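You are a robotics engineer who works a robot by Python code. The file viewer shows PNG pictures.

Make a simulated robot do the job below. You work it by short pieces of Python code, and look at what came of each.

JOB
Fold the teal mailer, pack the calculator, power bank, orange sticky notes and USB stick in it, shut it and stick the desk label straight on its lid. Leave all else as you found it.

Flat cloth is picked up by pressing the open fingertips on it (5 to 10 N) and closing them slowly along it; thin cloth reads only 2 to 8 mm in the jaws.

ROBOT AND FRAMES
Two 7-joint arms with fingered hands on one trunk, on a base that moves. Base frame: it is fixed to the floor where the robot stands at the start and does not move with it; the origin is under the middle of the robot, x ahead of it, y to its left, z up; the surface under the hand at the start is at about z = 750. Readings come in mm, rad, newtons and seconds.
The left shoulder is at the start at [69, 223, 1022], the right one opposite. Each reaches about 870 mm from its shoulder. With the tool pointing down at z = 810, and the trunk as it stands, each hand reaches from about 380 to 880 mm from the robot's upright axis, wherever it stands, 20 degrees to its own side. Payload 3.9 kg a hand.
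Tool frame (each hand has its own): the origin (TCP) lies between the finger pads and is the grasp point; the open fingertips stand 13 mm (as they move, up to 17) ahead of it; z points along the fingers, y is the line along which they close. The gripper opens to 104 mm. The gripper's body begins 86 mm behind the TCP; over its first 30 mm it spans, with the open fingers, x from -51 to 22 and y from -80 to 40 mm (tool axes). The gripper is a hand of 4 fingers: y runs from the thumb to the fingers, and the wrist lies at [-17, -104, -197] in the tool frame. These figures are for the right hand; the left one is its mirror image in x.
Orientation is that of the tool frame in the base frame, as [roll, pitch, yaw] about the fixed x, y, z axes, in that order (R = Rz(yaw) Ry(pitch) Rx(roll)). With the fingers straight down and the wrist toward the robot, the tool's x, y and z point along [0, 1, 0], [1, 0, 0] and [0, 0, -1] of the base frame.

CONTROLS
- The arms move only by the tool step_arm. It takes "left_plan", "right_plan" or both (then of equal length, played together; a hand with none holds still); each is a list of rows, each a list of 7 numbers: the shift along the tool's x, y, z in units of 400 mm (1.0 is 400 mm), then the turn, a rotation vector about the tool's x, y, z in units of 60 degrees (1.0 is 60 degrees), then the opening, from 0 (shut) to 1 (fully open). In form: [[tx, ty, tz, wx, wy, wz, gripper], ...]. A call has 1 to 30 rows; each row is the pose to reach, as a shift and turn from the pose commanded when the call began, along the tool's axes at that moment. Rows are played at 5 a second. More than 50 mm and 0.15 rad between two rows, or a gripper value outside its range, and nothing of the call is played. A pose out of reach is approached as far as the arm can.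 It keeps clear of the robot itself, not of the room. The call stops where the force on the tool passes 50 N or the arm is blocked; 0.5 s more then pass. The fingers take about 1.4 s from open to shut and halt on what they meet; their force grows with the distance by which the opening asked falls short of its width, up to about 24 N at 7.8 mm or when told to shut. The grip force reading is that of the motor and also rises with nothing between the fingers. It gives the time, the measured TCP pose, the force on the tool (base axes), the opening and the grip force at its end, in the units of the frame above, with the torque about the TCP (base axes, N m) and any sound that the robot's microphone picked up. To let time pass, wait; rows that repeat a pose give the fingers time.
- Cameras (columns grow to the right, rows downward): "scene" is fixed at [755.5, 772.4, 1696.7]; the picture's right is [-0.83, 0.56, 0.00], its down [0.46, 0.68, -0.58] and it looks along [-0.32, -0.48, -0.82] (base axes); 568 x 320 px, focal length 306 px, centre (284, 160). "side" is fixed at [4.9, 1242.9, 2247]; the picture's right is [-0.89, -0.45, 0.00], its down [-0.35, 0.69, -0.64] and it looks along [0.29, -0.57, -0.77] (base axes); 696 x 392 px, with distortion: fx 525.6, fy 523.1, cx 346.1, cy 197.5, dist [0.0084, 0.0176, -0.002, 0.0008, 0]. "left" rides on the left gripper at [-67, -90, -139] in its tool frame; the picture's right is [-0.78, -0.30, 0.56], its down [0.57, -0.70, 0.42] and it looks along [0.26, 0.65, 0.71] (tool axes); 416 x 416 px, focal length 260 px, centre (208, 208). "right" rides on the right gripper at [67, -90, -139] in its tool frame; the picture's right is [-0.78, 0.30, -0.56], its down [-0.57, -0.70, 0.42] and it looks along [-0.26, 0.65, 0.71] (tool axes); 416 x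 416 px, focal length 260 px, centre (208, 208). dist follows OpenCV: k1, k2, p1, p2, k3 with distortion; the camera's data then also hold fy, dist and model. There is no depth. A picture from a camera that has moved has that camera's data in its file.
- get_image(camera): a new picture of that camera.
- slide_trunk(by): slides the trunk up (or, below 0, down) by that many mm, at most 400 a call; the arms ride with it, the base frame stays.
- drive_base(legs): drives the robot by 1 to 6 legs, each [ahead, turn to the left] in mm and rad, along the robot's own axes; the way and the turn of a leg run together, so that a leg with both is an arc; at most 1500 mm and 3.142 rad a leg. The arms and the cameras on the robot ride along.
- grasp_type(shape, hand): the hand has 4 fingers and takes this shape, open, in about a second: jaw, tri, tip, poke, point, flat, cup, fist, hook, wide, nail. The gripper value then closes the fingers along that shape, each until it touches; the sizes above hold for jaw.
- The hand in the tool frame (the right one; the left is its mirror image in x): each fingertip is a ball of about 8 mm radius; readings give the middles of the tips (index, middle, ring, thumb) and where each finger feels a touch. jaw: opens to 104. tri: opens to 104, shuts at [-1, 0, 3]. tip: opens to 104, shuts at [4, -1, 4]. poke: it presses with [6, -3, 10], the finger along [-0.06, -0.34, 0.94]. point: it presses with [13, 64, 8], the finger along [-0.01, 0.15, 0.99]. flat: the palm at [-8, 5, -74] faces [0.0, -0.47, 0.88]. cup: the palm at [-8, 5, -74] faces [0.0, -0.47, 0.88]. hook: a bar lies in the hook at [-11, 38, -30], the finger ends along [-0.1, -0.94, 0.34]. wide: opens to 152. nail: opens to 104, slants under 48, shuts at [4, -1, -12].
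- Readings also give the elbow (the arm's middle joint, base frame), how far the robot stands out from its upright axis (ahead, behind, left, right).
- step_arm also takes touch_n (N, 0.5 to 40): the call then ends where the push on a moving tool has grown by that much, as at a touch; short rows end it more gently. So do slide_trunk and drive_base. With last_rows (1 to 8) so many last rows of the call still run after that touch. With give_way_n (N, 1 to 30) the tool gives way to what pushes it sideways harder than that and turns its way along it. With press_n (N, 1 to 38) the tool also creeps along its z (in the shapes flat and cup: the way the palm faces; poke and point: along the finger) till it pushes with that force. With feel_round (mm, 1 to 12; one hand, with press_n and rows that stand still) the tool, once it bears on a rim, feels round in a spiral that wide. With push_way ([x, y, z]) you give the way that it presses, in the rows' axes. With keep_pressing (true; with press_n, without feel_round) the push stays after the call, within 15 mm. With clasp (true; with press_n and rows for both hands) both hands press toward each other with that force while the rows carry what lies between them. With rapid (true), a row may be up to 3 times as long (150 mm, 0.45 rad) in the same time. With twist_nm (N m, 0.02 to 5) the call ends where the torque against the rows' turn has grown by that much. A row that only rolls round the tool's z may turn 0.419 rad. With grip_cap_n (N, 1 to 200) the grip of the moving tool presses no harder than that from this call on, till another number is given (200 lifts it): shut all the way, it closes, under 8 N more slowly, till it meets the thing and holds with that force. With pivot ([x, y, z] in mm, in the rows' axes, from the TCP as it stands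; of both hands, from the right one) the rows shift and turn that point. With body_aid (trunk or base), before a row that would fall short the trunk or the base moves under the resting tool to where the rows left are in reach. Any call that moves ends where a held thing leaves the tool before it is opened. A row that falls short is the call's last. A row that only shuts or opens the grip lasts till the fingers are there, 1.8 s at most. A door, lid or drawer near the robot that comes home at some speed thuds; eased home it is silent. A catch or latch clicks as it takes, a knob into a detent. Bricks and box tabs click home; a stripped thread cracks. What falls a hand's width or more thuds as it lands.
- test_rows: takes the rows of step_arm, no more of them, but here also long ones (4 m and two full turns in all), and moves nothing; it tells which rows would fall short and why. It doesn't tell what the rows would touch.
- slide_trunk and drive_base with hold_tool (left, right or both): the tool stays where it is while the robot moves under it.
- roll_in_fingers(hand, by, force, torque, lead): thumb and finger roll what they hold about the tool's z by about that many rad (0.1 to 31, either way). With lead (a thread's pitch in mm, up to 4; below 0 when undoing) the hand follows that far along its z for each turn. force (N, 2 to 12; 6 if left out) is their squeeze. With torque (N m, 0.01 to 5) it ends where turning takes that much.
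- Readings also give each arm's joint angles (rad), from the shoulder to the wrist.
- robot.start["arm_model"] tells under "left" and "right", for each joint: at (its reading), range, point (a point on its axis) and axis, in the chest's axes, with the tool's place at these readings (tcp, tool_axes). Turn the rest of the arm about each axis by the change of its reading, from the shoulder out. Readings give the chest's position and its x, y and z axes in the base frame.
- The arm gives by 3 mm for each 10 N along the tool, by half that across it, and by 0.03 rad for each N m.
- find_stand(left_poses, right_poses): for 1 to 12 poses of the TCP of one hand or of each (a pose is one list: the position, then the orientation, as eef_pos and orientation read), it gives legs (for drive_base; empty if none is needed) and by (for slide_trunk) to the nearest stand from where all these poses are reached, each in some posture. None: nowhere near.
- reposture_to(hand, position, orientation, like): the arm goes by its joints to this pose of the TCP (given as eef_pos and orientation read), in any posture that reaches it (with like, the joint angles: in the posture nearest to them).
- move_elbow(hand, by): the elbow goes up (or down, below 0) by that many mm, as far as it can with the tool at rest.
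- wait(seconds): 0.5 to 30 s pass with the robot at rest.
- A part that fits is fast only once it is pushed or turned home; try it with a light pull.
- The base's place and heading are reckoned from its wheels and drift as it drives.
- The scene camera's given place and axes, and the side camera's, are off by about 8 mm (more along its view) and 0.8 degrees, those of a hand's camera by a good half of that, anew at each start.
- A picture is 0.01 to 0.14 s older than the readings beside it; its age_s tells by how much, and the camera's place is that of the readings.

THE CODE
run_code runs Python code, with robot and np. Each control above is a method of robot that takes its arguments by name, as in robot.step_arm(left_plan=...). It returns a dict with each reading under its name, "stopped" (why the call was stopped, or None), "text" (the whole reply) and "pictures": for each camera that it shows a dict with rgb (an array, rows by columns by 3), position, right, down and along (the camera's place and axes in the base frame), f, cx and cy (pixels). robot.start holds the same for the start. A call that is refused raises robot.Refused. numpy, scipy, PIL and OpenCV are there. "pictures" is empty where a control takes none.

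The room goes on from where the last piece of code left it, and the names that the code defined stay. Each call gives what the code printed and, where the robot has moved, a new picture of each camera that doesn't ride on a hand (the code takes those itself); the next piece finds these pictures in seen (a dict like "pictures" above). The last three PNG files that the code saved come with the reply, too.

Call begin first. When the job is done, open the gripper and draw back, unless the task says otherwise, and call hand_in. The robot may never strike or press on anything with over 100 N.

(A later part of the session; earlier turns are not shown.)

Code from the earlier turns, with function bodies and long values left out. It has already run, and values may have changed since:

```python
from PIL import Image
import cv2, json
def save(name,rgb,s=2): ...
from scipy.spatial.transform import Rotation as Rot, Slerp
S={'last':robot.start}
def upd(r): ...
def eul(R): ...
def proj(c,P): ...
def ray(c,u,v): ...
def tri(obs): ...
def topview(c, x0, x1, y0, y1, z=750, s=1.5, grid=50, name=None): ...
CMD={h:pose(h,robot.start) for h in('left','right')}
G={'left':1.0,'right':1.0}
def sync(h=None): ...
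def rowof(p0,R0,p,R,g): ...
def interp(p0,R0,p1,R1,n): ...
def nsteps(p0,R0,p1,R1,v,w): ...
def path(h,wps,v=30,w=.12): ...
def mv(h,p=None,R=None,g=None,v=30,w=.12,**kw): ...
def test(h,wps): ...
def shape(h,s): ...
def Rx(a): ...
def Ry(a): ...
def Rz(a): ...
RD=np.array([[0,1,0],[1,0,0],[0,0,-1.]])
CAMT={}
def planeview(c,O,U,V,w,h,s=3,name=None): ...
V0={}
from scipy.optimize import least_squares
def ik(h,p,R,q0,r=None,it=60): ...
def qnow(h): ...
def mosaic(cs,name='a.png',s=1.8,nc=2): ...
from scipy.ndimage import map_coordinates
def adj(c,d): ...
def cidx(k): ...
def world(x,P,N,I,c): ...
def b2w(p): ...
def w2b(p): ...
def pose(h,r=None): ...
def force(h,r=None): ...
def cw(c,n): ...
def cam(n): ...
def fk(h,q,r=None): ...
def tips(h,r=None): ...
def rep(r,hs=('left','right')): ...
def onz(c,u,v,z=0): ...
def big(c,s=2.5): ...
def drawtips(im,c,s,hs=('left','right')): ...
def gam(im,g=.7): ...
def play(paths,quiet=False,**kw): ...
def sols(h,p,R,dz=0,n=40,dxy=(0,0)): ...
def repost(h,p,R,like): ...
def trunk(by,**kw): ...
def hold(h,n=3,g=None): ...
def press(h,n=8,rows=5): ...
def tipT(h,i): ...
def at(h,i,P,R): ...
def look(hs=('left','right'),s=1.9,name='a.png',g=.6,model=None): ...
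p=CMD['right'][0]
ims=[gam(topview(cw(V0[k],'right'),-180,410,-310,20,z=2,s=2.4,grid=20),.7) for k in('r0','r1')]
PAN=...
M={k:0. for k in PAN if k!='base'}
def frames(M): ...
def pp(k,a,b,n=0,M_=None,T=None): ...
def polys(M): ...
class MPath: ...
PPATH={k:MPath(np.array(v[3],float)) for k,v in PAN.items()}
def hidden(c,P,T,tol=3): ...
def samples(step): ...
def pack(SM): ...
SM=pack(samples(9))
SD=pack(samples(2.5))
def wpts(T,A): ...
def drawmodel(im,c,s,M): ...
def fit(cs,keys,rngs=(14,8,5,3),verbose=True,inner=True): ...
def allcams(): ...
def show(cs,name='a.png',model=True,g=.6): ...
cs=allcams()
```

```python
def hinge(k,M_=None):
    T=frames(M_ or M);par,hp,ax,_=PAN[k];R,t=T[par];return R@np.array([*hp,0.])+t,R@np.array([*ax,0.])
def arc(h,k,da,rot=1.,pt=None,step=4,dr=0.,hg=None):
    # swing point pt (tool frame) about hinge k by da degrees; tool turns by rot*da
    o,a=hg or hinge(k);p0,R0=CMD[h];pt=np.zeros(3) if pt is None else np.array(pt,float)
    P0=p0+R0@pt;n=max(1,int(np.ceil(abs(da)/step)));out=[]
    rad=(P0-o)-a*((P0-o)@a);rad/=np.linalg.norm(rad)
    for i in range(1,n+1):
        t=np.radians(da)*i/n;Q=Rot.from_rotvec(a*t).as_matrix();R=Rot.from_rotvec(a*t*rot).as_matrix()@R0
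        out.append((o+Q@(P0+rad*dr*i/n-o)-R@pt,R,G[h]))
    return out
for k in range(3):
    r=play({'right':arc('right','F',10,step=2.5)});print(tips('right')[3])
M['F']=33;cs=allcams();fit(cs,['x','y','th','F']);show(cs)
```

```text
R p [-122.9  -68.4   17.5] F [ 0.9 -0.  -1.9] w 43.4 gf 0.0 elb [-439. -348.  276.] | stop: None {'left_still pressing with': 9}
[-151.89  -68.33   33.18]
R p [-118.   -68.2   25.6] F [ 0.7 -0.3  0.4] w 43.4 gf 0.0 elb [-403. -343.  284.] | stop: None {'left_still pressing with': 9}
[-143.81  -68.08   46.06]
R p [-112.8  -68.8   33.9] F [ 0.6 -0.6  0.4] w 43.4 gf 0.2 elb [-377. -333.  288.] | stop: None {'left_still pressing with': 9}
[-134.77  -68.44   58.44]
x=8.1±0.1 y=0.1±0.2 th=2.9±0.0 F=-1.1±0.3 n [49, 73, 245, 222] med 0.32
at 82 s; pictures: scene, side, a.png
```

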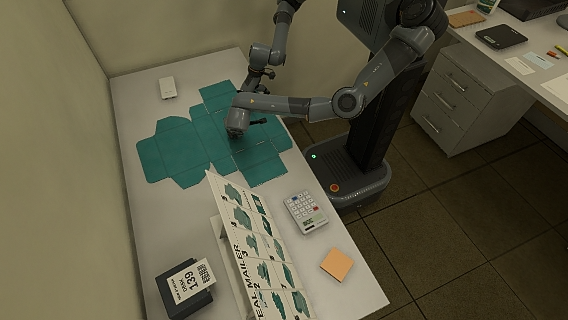

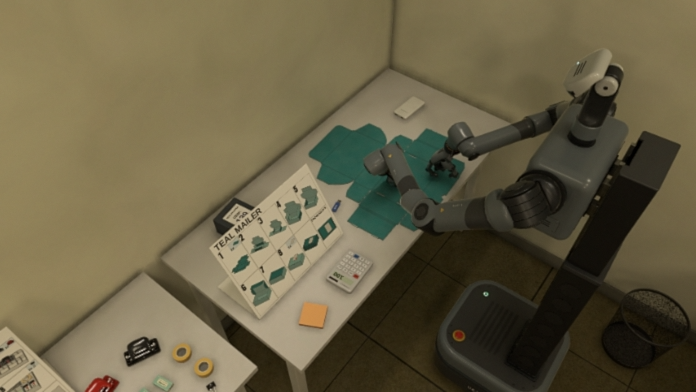

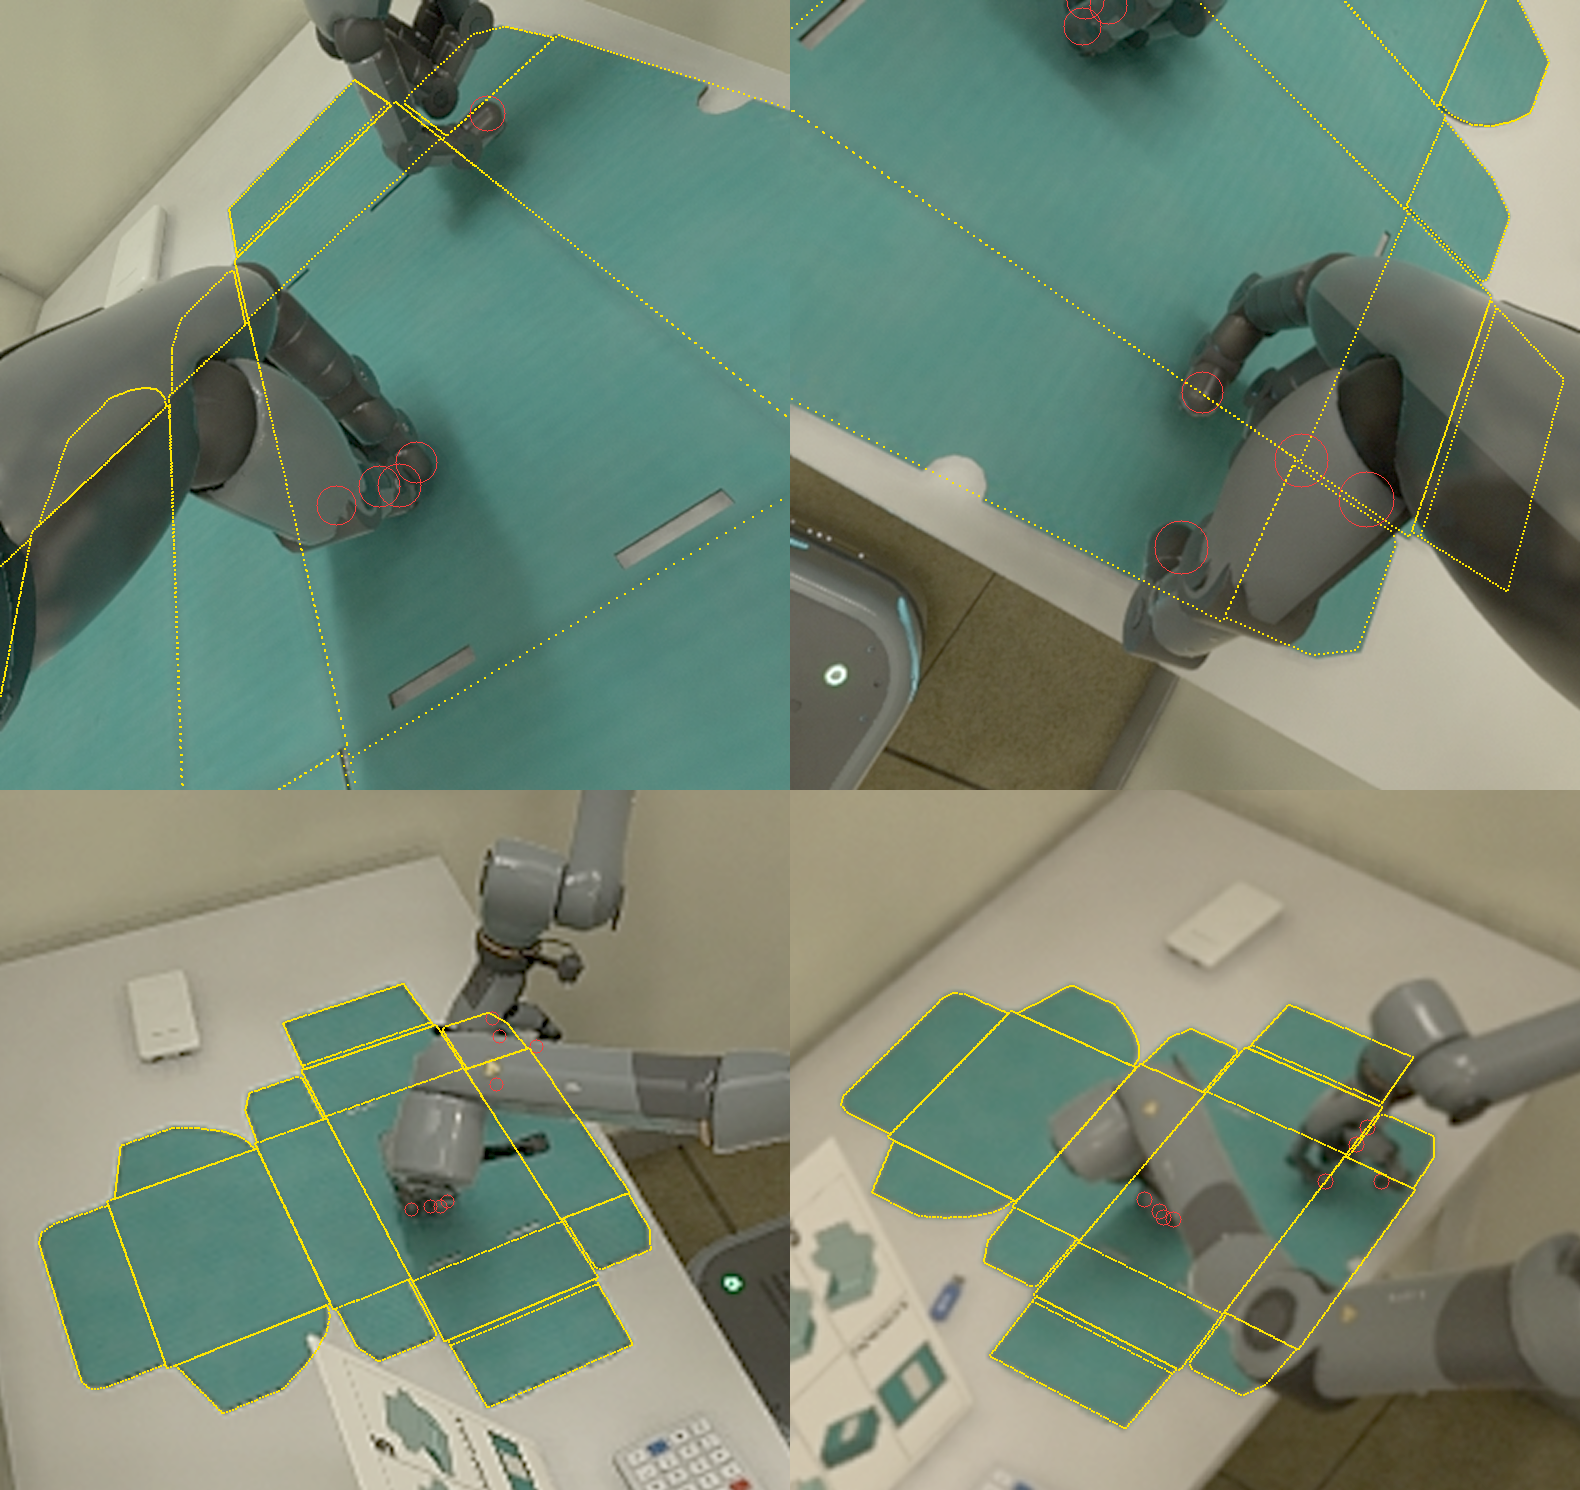

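```python
def aim(h,R,target,u,v,d):
    t,C=CAMT[h];dirn=C@np.array([(u-208)/260.4,(v-208)/260.4,1]);dirn/=np.linalg.norm(dirn)
    return np.array(target,float)-R@(t+dirn*d),R@dirn
play({'right':path('right',[([-110,-110,200],RD)]),'left':path('left',[(CMD['left'][0]+[0,0,50],)])})
RL=Rx(-20)@Rz(-90)@RD
p,dr=aim('left',RL,[-110,-105,212],290,110,170);print(p,dr)
mv('left',p,RL)
ims=[]
for g in(.2,.42,.6,.8):
    mv('right',g=g,quiet=True);mv('right',g=g,quiet=True);print(g,S['last']['right_fingertips'])
    c=cam('left');O=np.array([-195,-105,260.])
    im=gam(planeview(c,O,np.array([1.,0,0]),np.array([0,0,-1.]),170,80,s=8),.5)
    for t in tips('right')[[0,3]]:
        o,d=c['position'],t-c['position'];q=o+d*(-105-o[1])/d[1];cv2.circle(im,(int((q[0]-O[0])*8),int((O[2]-q[2])*8)),3,(255,0,0),-1)
    ims.append(im)
save('a.png',np.vstack(ims[:2]),1);save('b.png',np.vstack(ims[2:]),1)
```

```text
!! left off by [ 0.77  0.24 -7.3 ] ang 0.004464974225840143
R p [-108.3 -109.5  197.1] F [-0.5 -0.3  0.5] w 43.4 gf 0.1 elb [-424. -399.  342.] | L p [25.4 59.9 59.6] F [-0.4  0.6 -1.2] w 0.2 gf 23.8 elb [-259.  345.  310.] | stop: None 
[-12.7  -81.51 173.56] [-0.18 -0.91 -0.37]
!! left off by [ 1.94  0.13 -7.96] ang 0.01519598506268718
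L p [-10.8 -81.4 165.6] F [-0.4 -0.9 -0.2] w 0.2 gf 24.2 elb [-263.  311.  296.] | stop: None 
0.2 [[9.7, 17.8, -12.2], [-11.1, -4.0, -46.1], [-30.3, -7.0, -54.2], [0.2, -18.8, -13.3]]
0.42 [[9.5, 27.9, -12.6], [-11.1, -4.0, -46.1], [-30.3, -7.0, -54.2], [-0.1, -29.8, -12.8]]
0.6 [[10.3, 38.0, -2.2], [-11.1, -4.0, -46.1], [-30.3, -7.0, -54.2], [-0.3, -39.4, -3.4]]
0.8 [[10.9, 48.0, 4.1], [-11.1, -4.0, -46.1], [-30.3, -7.0, -54.2], [0.4, -50.1, 3.1]]
at 91 s; pictures: scene, side, a.png, b.png
```

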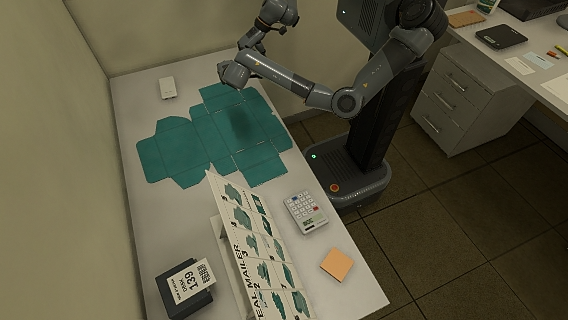

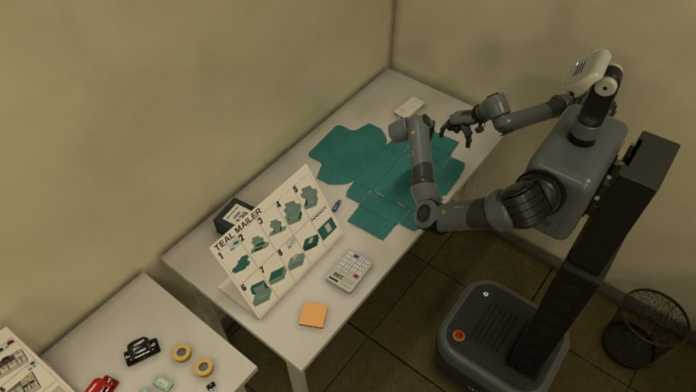

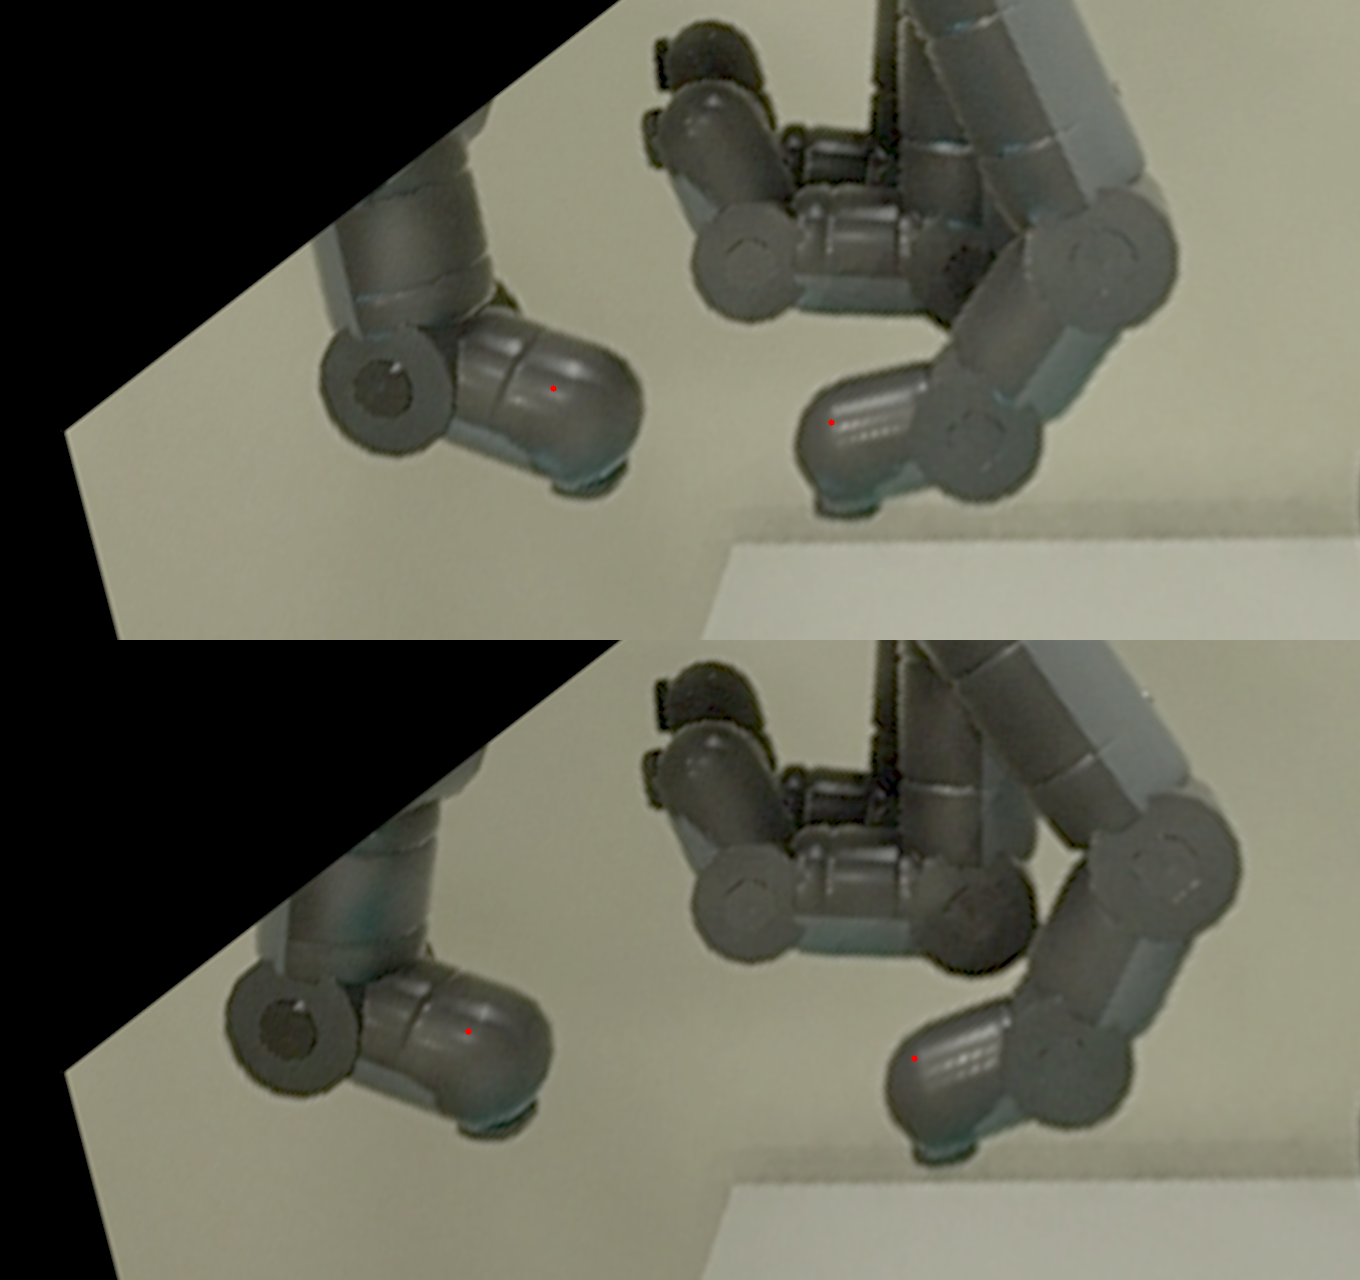

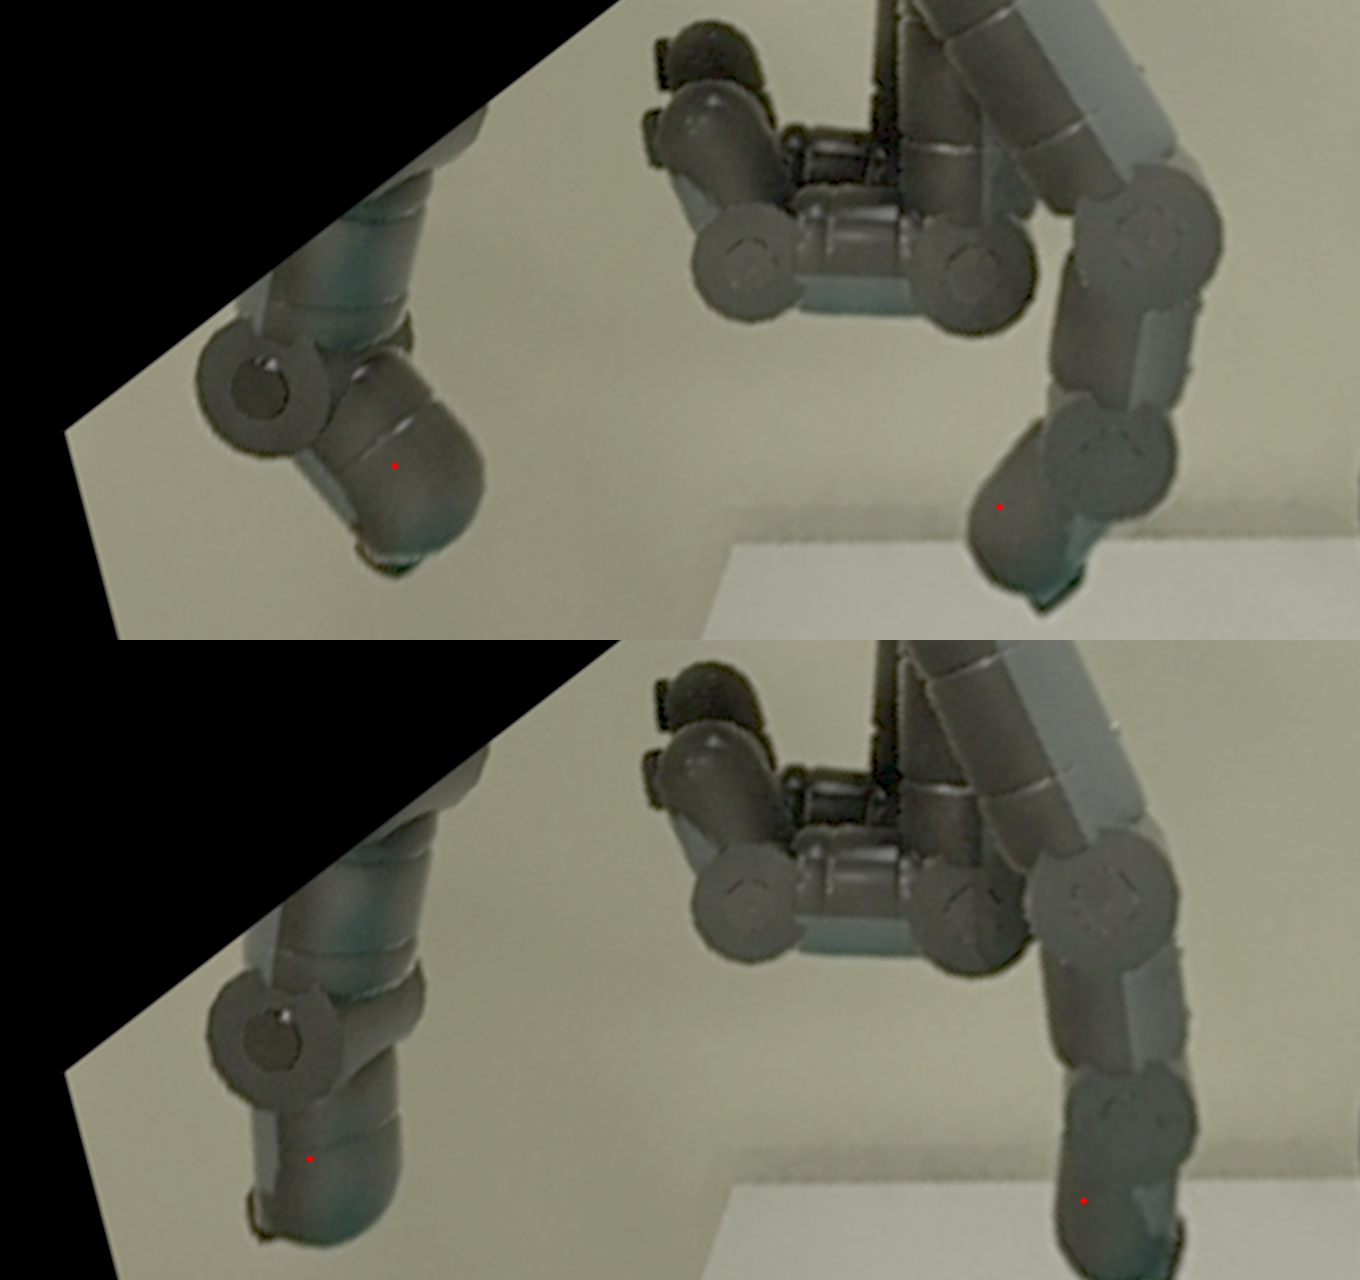

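```python
def mv(h,p=None,R=None,g=None,v=30,w=.12,**kw):
    r=play({h:path(h,[(p,R,g)],v,w)},**kw)
    if np.linalg.norm(force(h))<2 and np.linalg.norm(pose(h)[0]-CMD[h][0])>4: sync(h)
    return r
sync()
mv('left',[20,60,150],Rz(-90)@RD,1)
mv('left',[20,35,30]);print(tips('left'))
mv('left',[20,35,8],v=3,touch_n=3)
p=CMD['left'][0]
r=play({'left':hold('left',5)+path('left',[(p+[-50,0,0],Rz(-93)@RD)],v=4)},press_n=8,keep_pressing=True)
M.update(x=-35,th=0,F=0);cs=allcams();fit(cs,['x','y','th'],rngs=(40,25,14,8,4));show(cs)
```

```text
L p [ 18.2  60.5 149.9] F [-0.3  0.   0.4] w 40.0 gf 0.0 elb [-253.  375.  328.] | stop: None 
L p [18.4 33.7 28.7] F [-1.1 -0.4 -0.4] w 101.0 gf 0.2 elb [-259.  319.  304.] | stop: None 
[[  6.14 -25.36  26.23]
 [ 30.46 -25.7   24.4 ]
 [ 53.43 -26.12  28.96]
 [ 19.53  94.32  26.79]]
L p [19.  33.2 14.7] F [0.1 0.6 1.1] w 101.8 gf 0.0 elb [-259.  312.  306.] | stop: stopped in row 7 (left hand): the force on the tool changed by as much as was asked; the commanded pose now lies on the row's line, as far along as the tool got {'left_touch': [None, [8.4, 63.2, 13.3], None, None], 'stopped in row 7 (left hand)': "the force on the tool changed by as much as was asked; the commanded pose now lies on the row's line, as far along as the tool got"}
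L p [-30.   31.9  13.6] F [2.8 0.5 8.3] w 94.6 gf 0.0 elb [-287.  343.  280.] | stop: None {'left_still pressing with': 8, 'left_touch': [None, [9.2, 61.5, 12.4], None, None]}
x=6.0±0.1 y=0.3±0.2 th=2.9±0.0 n [76, 137, 260, 243] med 0.33
at 100 s; pictures: scene, side, a.png
```

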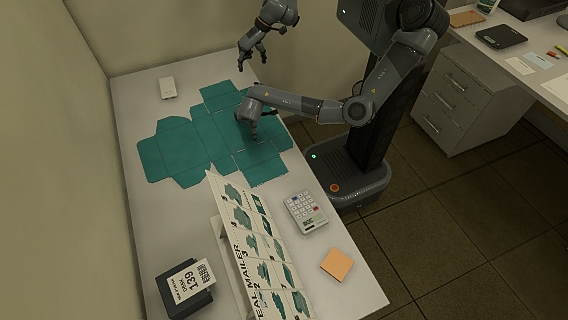

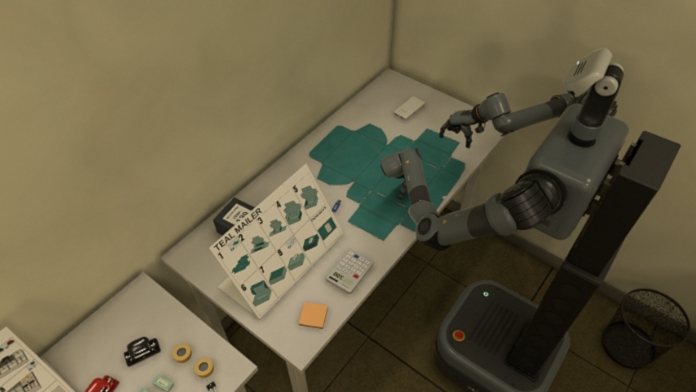

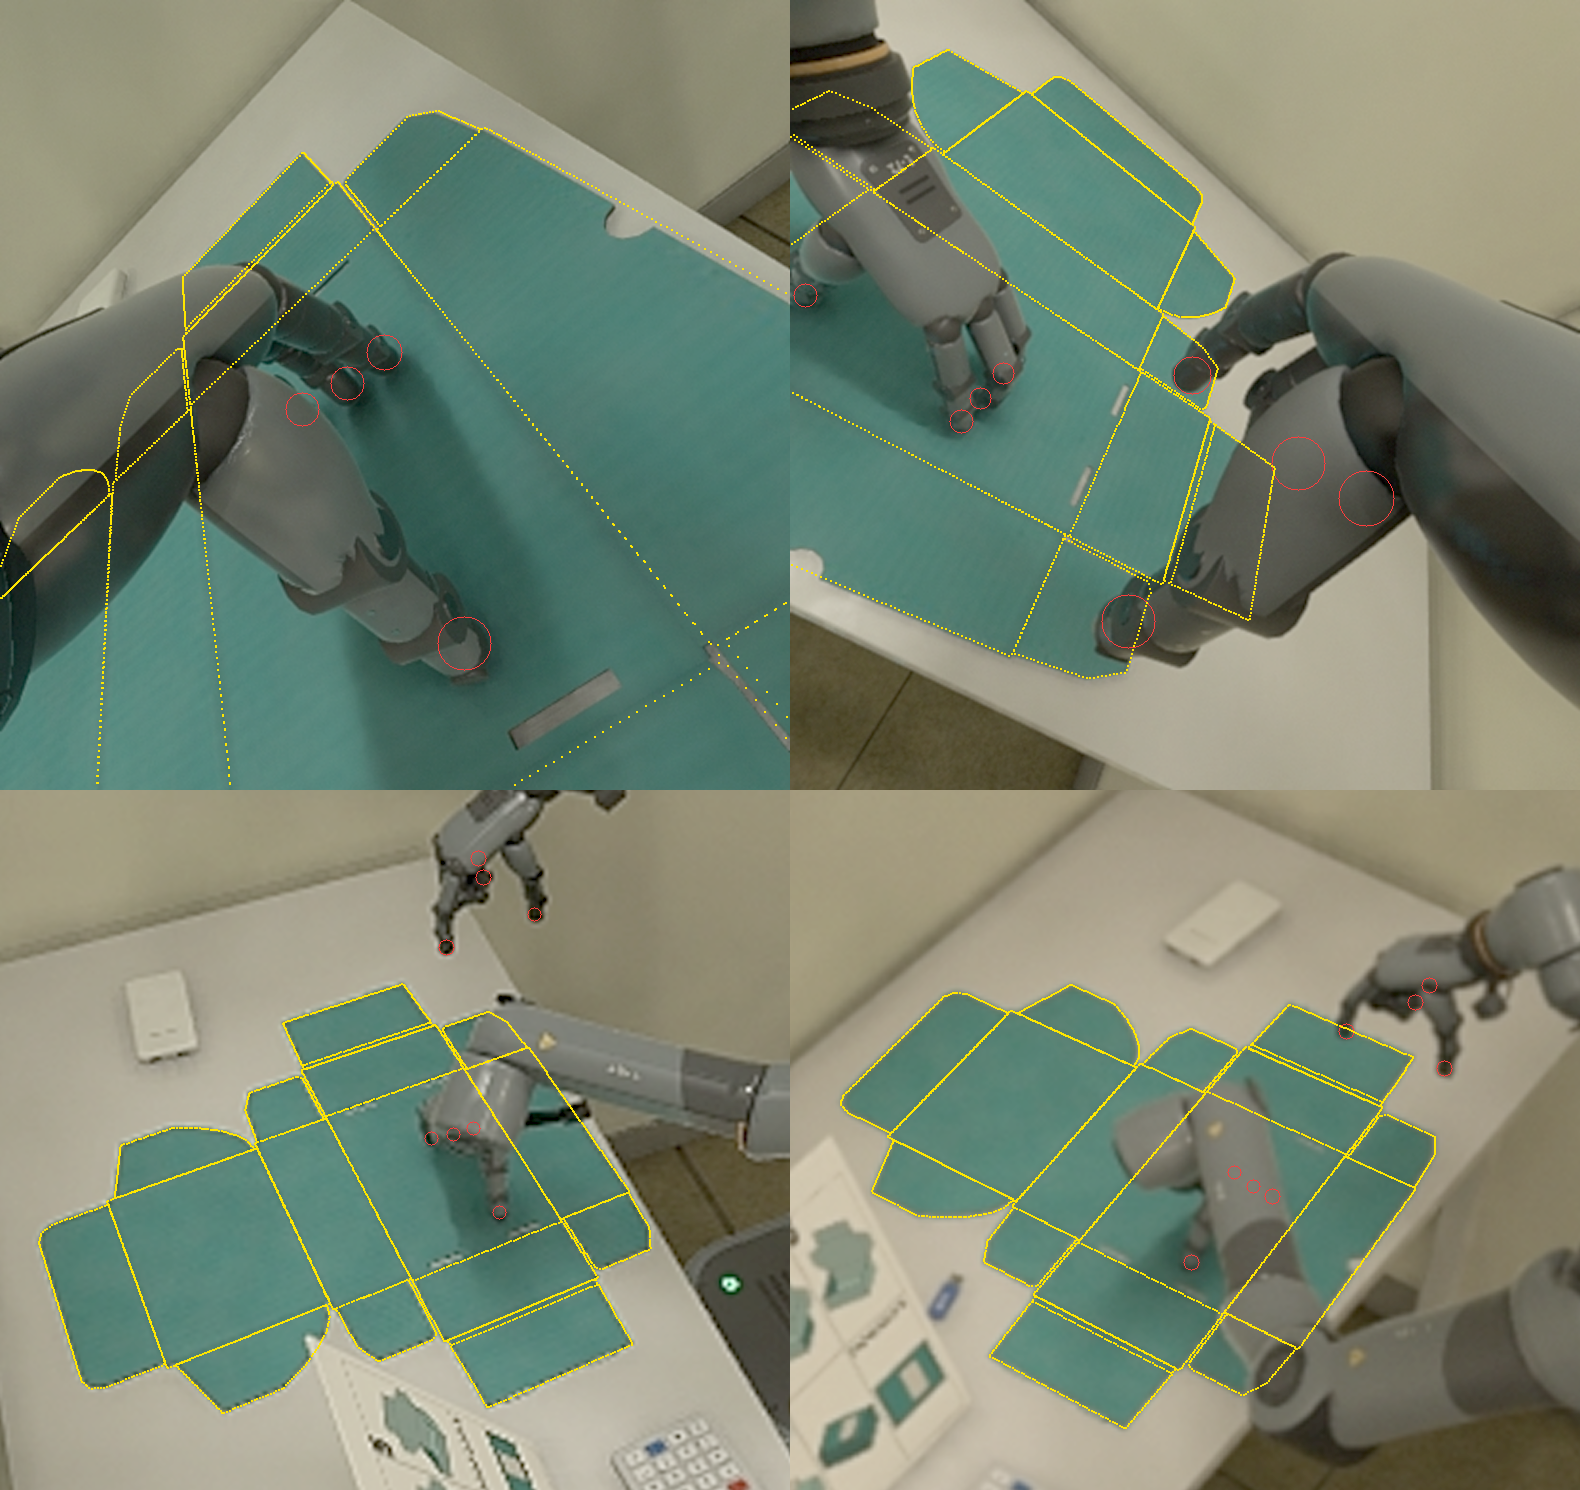

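```python
mv('left',[-30,60,110]);sync()
shape('left','flat');print(S['last']['left_fingertips'])
RH=Rz(-60)@Ry(20)@RD
mv('left',at('left',1,[85,0,60],RH),RH);print(tips('left'))
mv('left',at('left',1,[85,0,22],RH),RH)
r=mv('left',at('left',1,[85,0,0],RH),v=3,touch_n=3);print(tips('left'))
look();
```

```text
L p [-29.8  58.9 106.3] F [-0.5  0.8  0.6] w 94.7 gf 0.0 elb [-283.  384.  300.] | stop: None 
[[-14.9, 92.7, -20.7], [11.3, 100.6, -13.8], [38.5, 94.0, -19.8], [-49.5, 49.5, -45.4]]
L p [26.5 80.5 82.1] F [0.7 0.  0. ] w 95.8 gf 0.0 elb [-249.  333.  316.] | stop: None 
[[ 61.31 -11.43  72.32]
 [ 88.    -4.94  63.25]
 [110.08  14.08  70.83]
 [ 24.38   0.27 107.26]]
L p [23.8 85.5 40.3] F [-0.8  0.2 -0.1] w 95.8 gf 0.0 elb [-259.  326.  305.] | stop: None 
L p [24.3 85.8 25.8] F [-1.  -0.3  1.8] w 95.8 gf 0.0 elb [-263.  325.  304.] | stop: stopped in row 8 (left hand): the force on the tool changed by as much as was asked; the commanded pose now lies on the row's line, as far along as the tool got {'left_touch': [None, [10.8, 107.1, -13.1], None, None], 'stopped in row 8 (left hand)': "the force on the tool changed by as much as was asked; the commanded pose now lies on the row's line, as far along as the tool got"}
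[[ 58.96  -6.28  17.14]
 [ 87.61  -1.39   8.74]
 [107.79  19.11  15.84]
 [ 21.76   5.8   51.66]]
at 109 s; pictures: scene, side, a.png
```

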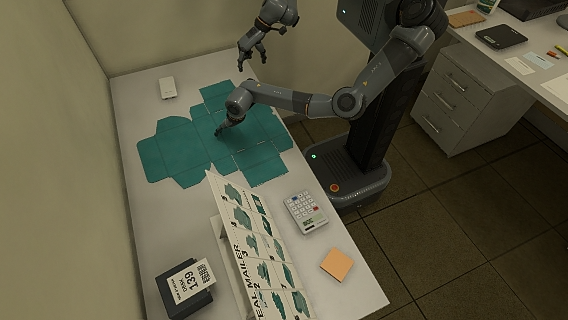

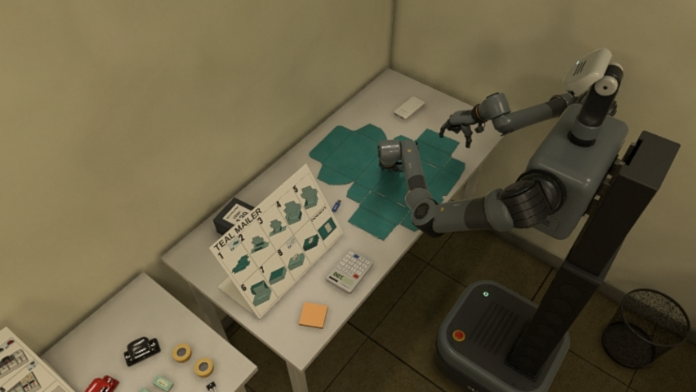

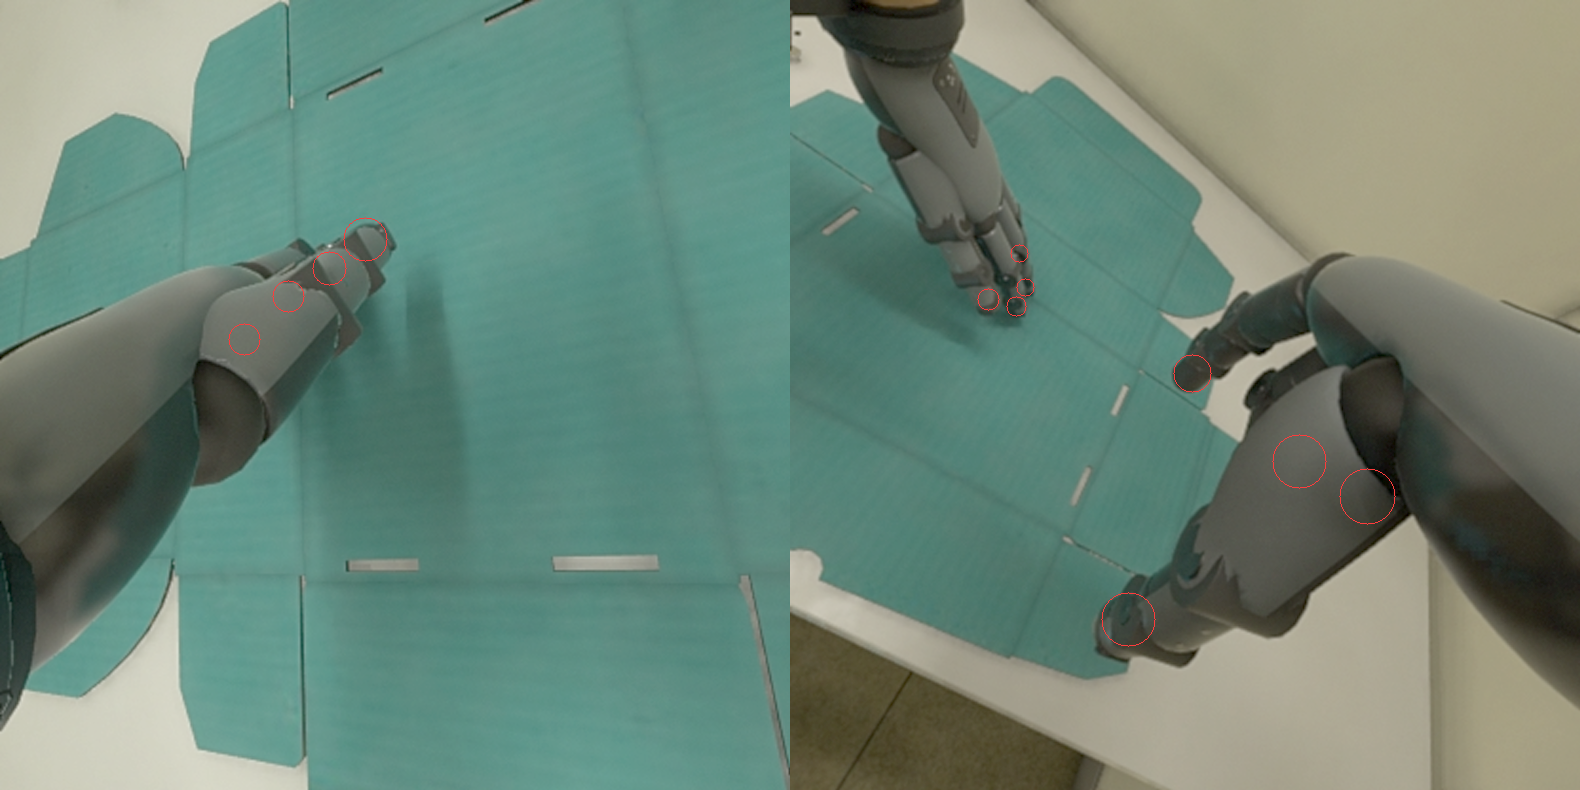

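```python
def down(h):return (CMD[h][1].T@np.array([0,0,-1.])).tolist()
p=CMD['left'][0]
r=play({'left':hold('left',4)+path('left',[(p+[-55,0,0],)],v=4)},press_n=5,keep_pressing=True,push_way=down('left'))
M.update(x=-35,th=2,F=0);cs=allcams();fit(cs,['x','y','th'],rngs=(40,25,14,8,4));show(cs)
```

```text
L p [-30.3  84.5  23.2] F [ 2.5 -0.9  5.8] w 95.8 gf 0.0 elb [-292.  358.  285.] | stop: None {'left_still pressing with': 5, 'left_touch': [None, [11.2, 108.2, -14.7], None, None]}
x=-4.8±0.1 y=0.6±0.2 th=2.6±0.0 n [105, 147, 253, 236] med 0.34
at 113 s; pictures: scene, side, a.png
```

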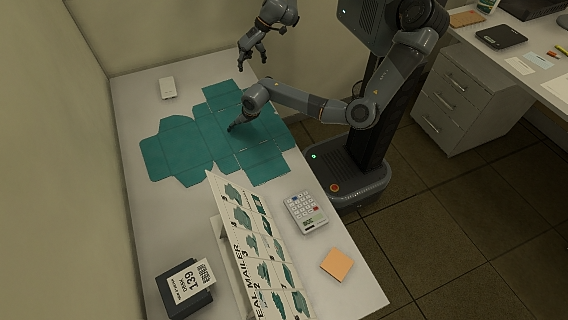

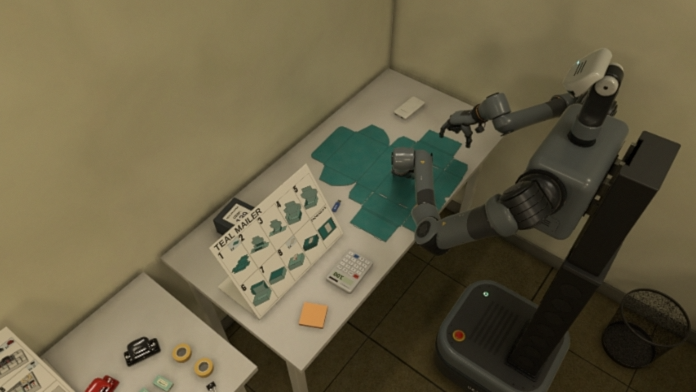

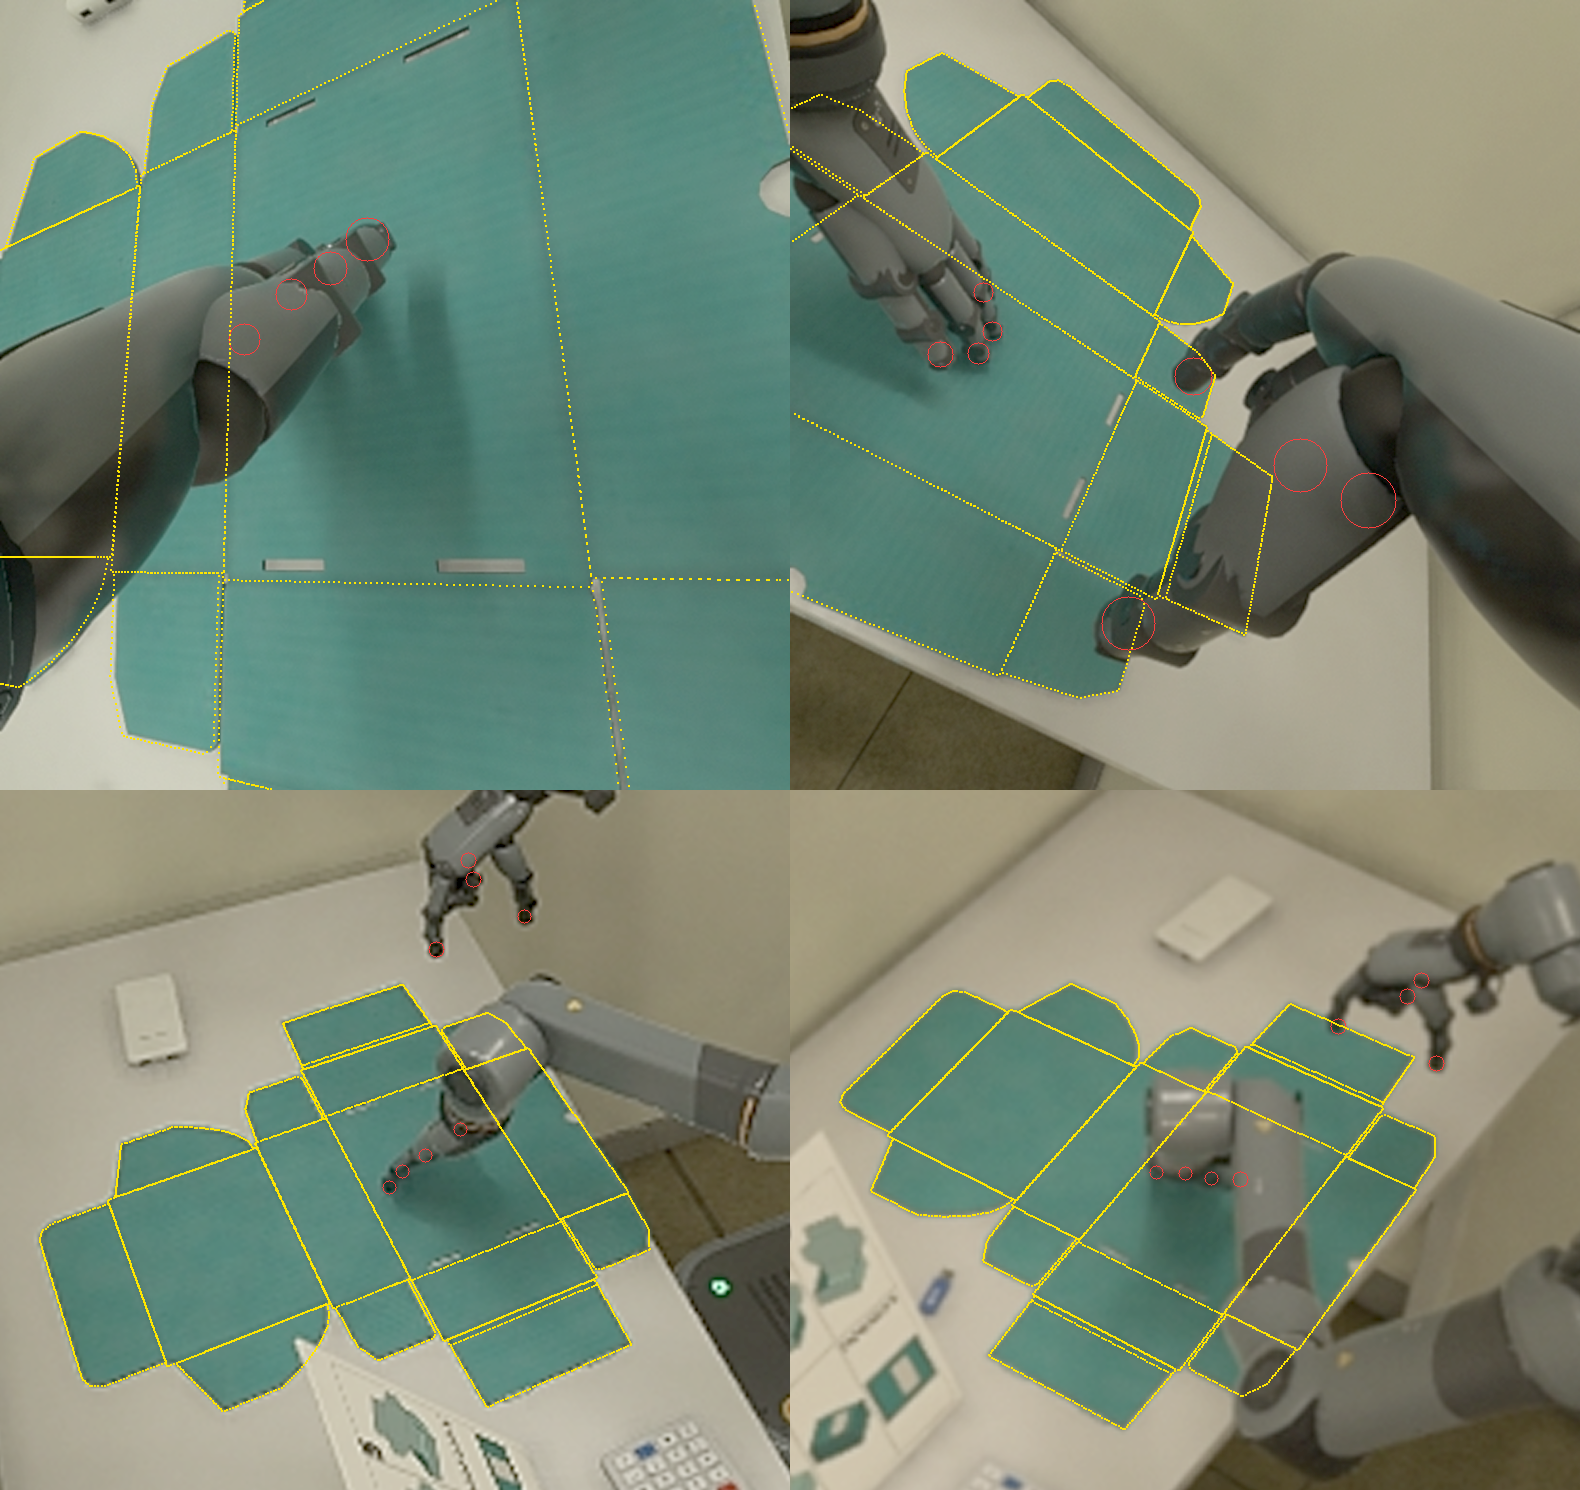

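```python
mv('left',CMD['left'][0]+[0,0,35]);sync()
RH=Rz(-60)@Ry(-4)@RD
mv('left',at('left',1,[70,0,25],RH),RH);print(tips('left'))
r=mv('left',at('left',1,[70,0,0],RH),v=3,touch_n=3);print(tips('left'))
p=CMD['left'][0]
r=play({'left':hold('left',4)+path('left',[(p+[-45,0,0],)],v=4)},press_n=5,keep_pressing=True,push_way=down('left'))
M.update(x=-35,th=2,F=0);cs=allcams();fit(cs,['x','y','th'],rngs=(40,25,14,8,4));show(cs)
```

```text
L p [-31.   85.7  54.5] F [ 0.3 -0.1  0. ] w 95.8 gf 0.0 elb [-285.  361.  287.] | stop: None 
L p [ 9.3 83.2  0.7] F [-0.8  0.4  0.1] w 95.8 gf 0.0 elb [-324.  381.  262.] | stop: None 
[[42.07 -4.73 31.57]
 [70.26 -0.82 26.6 ]
 [90.99 20.52 31.02]
 [-0.77 17.12 51.78]]
L p [  9.6  83.4 -19.6] F [0.3 0.5 1.2] w 95.8 gf 0.0 elb [-330.  375.  260.] | stop: stopped in row 9 (left hand): the force on the tool changed by as much as was asked; the commanded pose now lies on the row's line, as far along as the tool got {'left_touch': [None, [10.8, 105.9, -13.0], None, None], 'stopped in row 9 (left hand)': "the force on the tool changed by as much as was asked; the commanded pose now lies on the row's line, as far along as the tool got"}
[[42.01 -4.31 12.1 ]
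 [71.43 -1.47  8.72]
 [90.94 20.94 11.91]
 [-1.03 17.66 31.75]]
L p [-33.8  82.9 -19.6] F [ 2.3 -0.2  6.2] w 95.8 gf 0.0 elb [-362.  392.  248.] | stop: None {'left_still pressing with': 5, 'left_touch': [None, [11.0, 103.6, -14.5], None, None]}
x=-20.2±0.1 y=3.0±0.2 th=2.4±0.0 n [102, 145, 275, 230] med 0.36
at 121 s; pictures: scene, side, a.png
```

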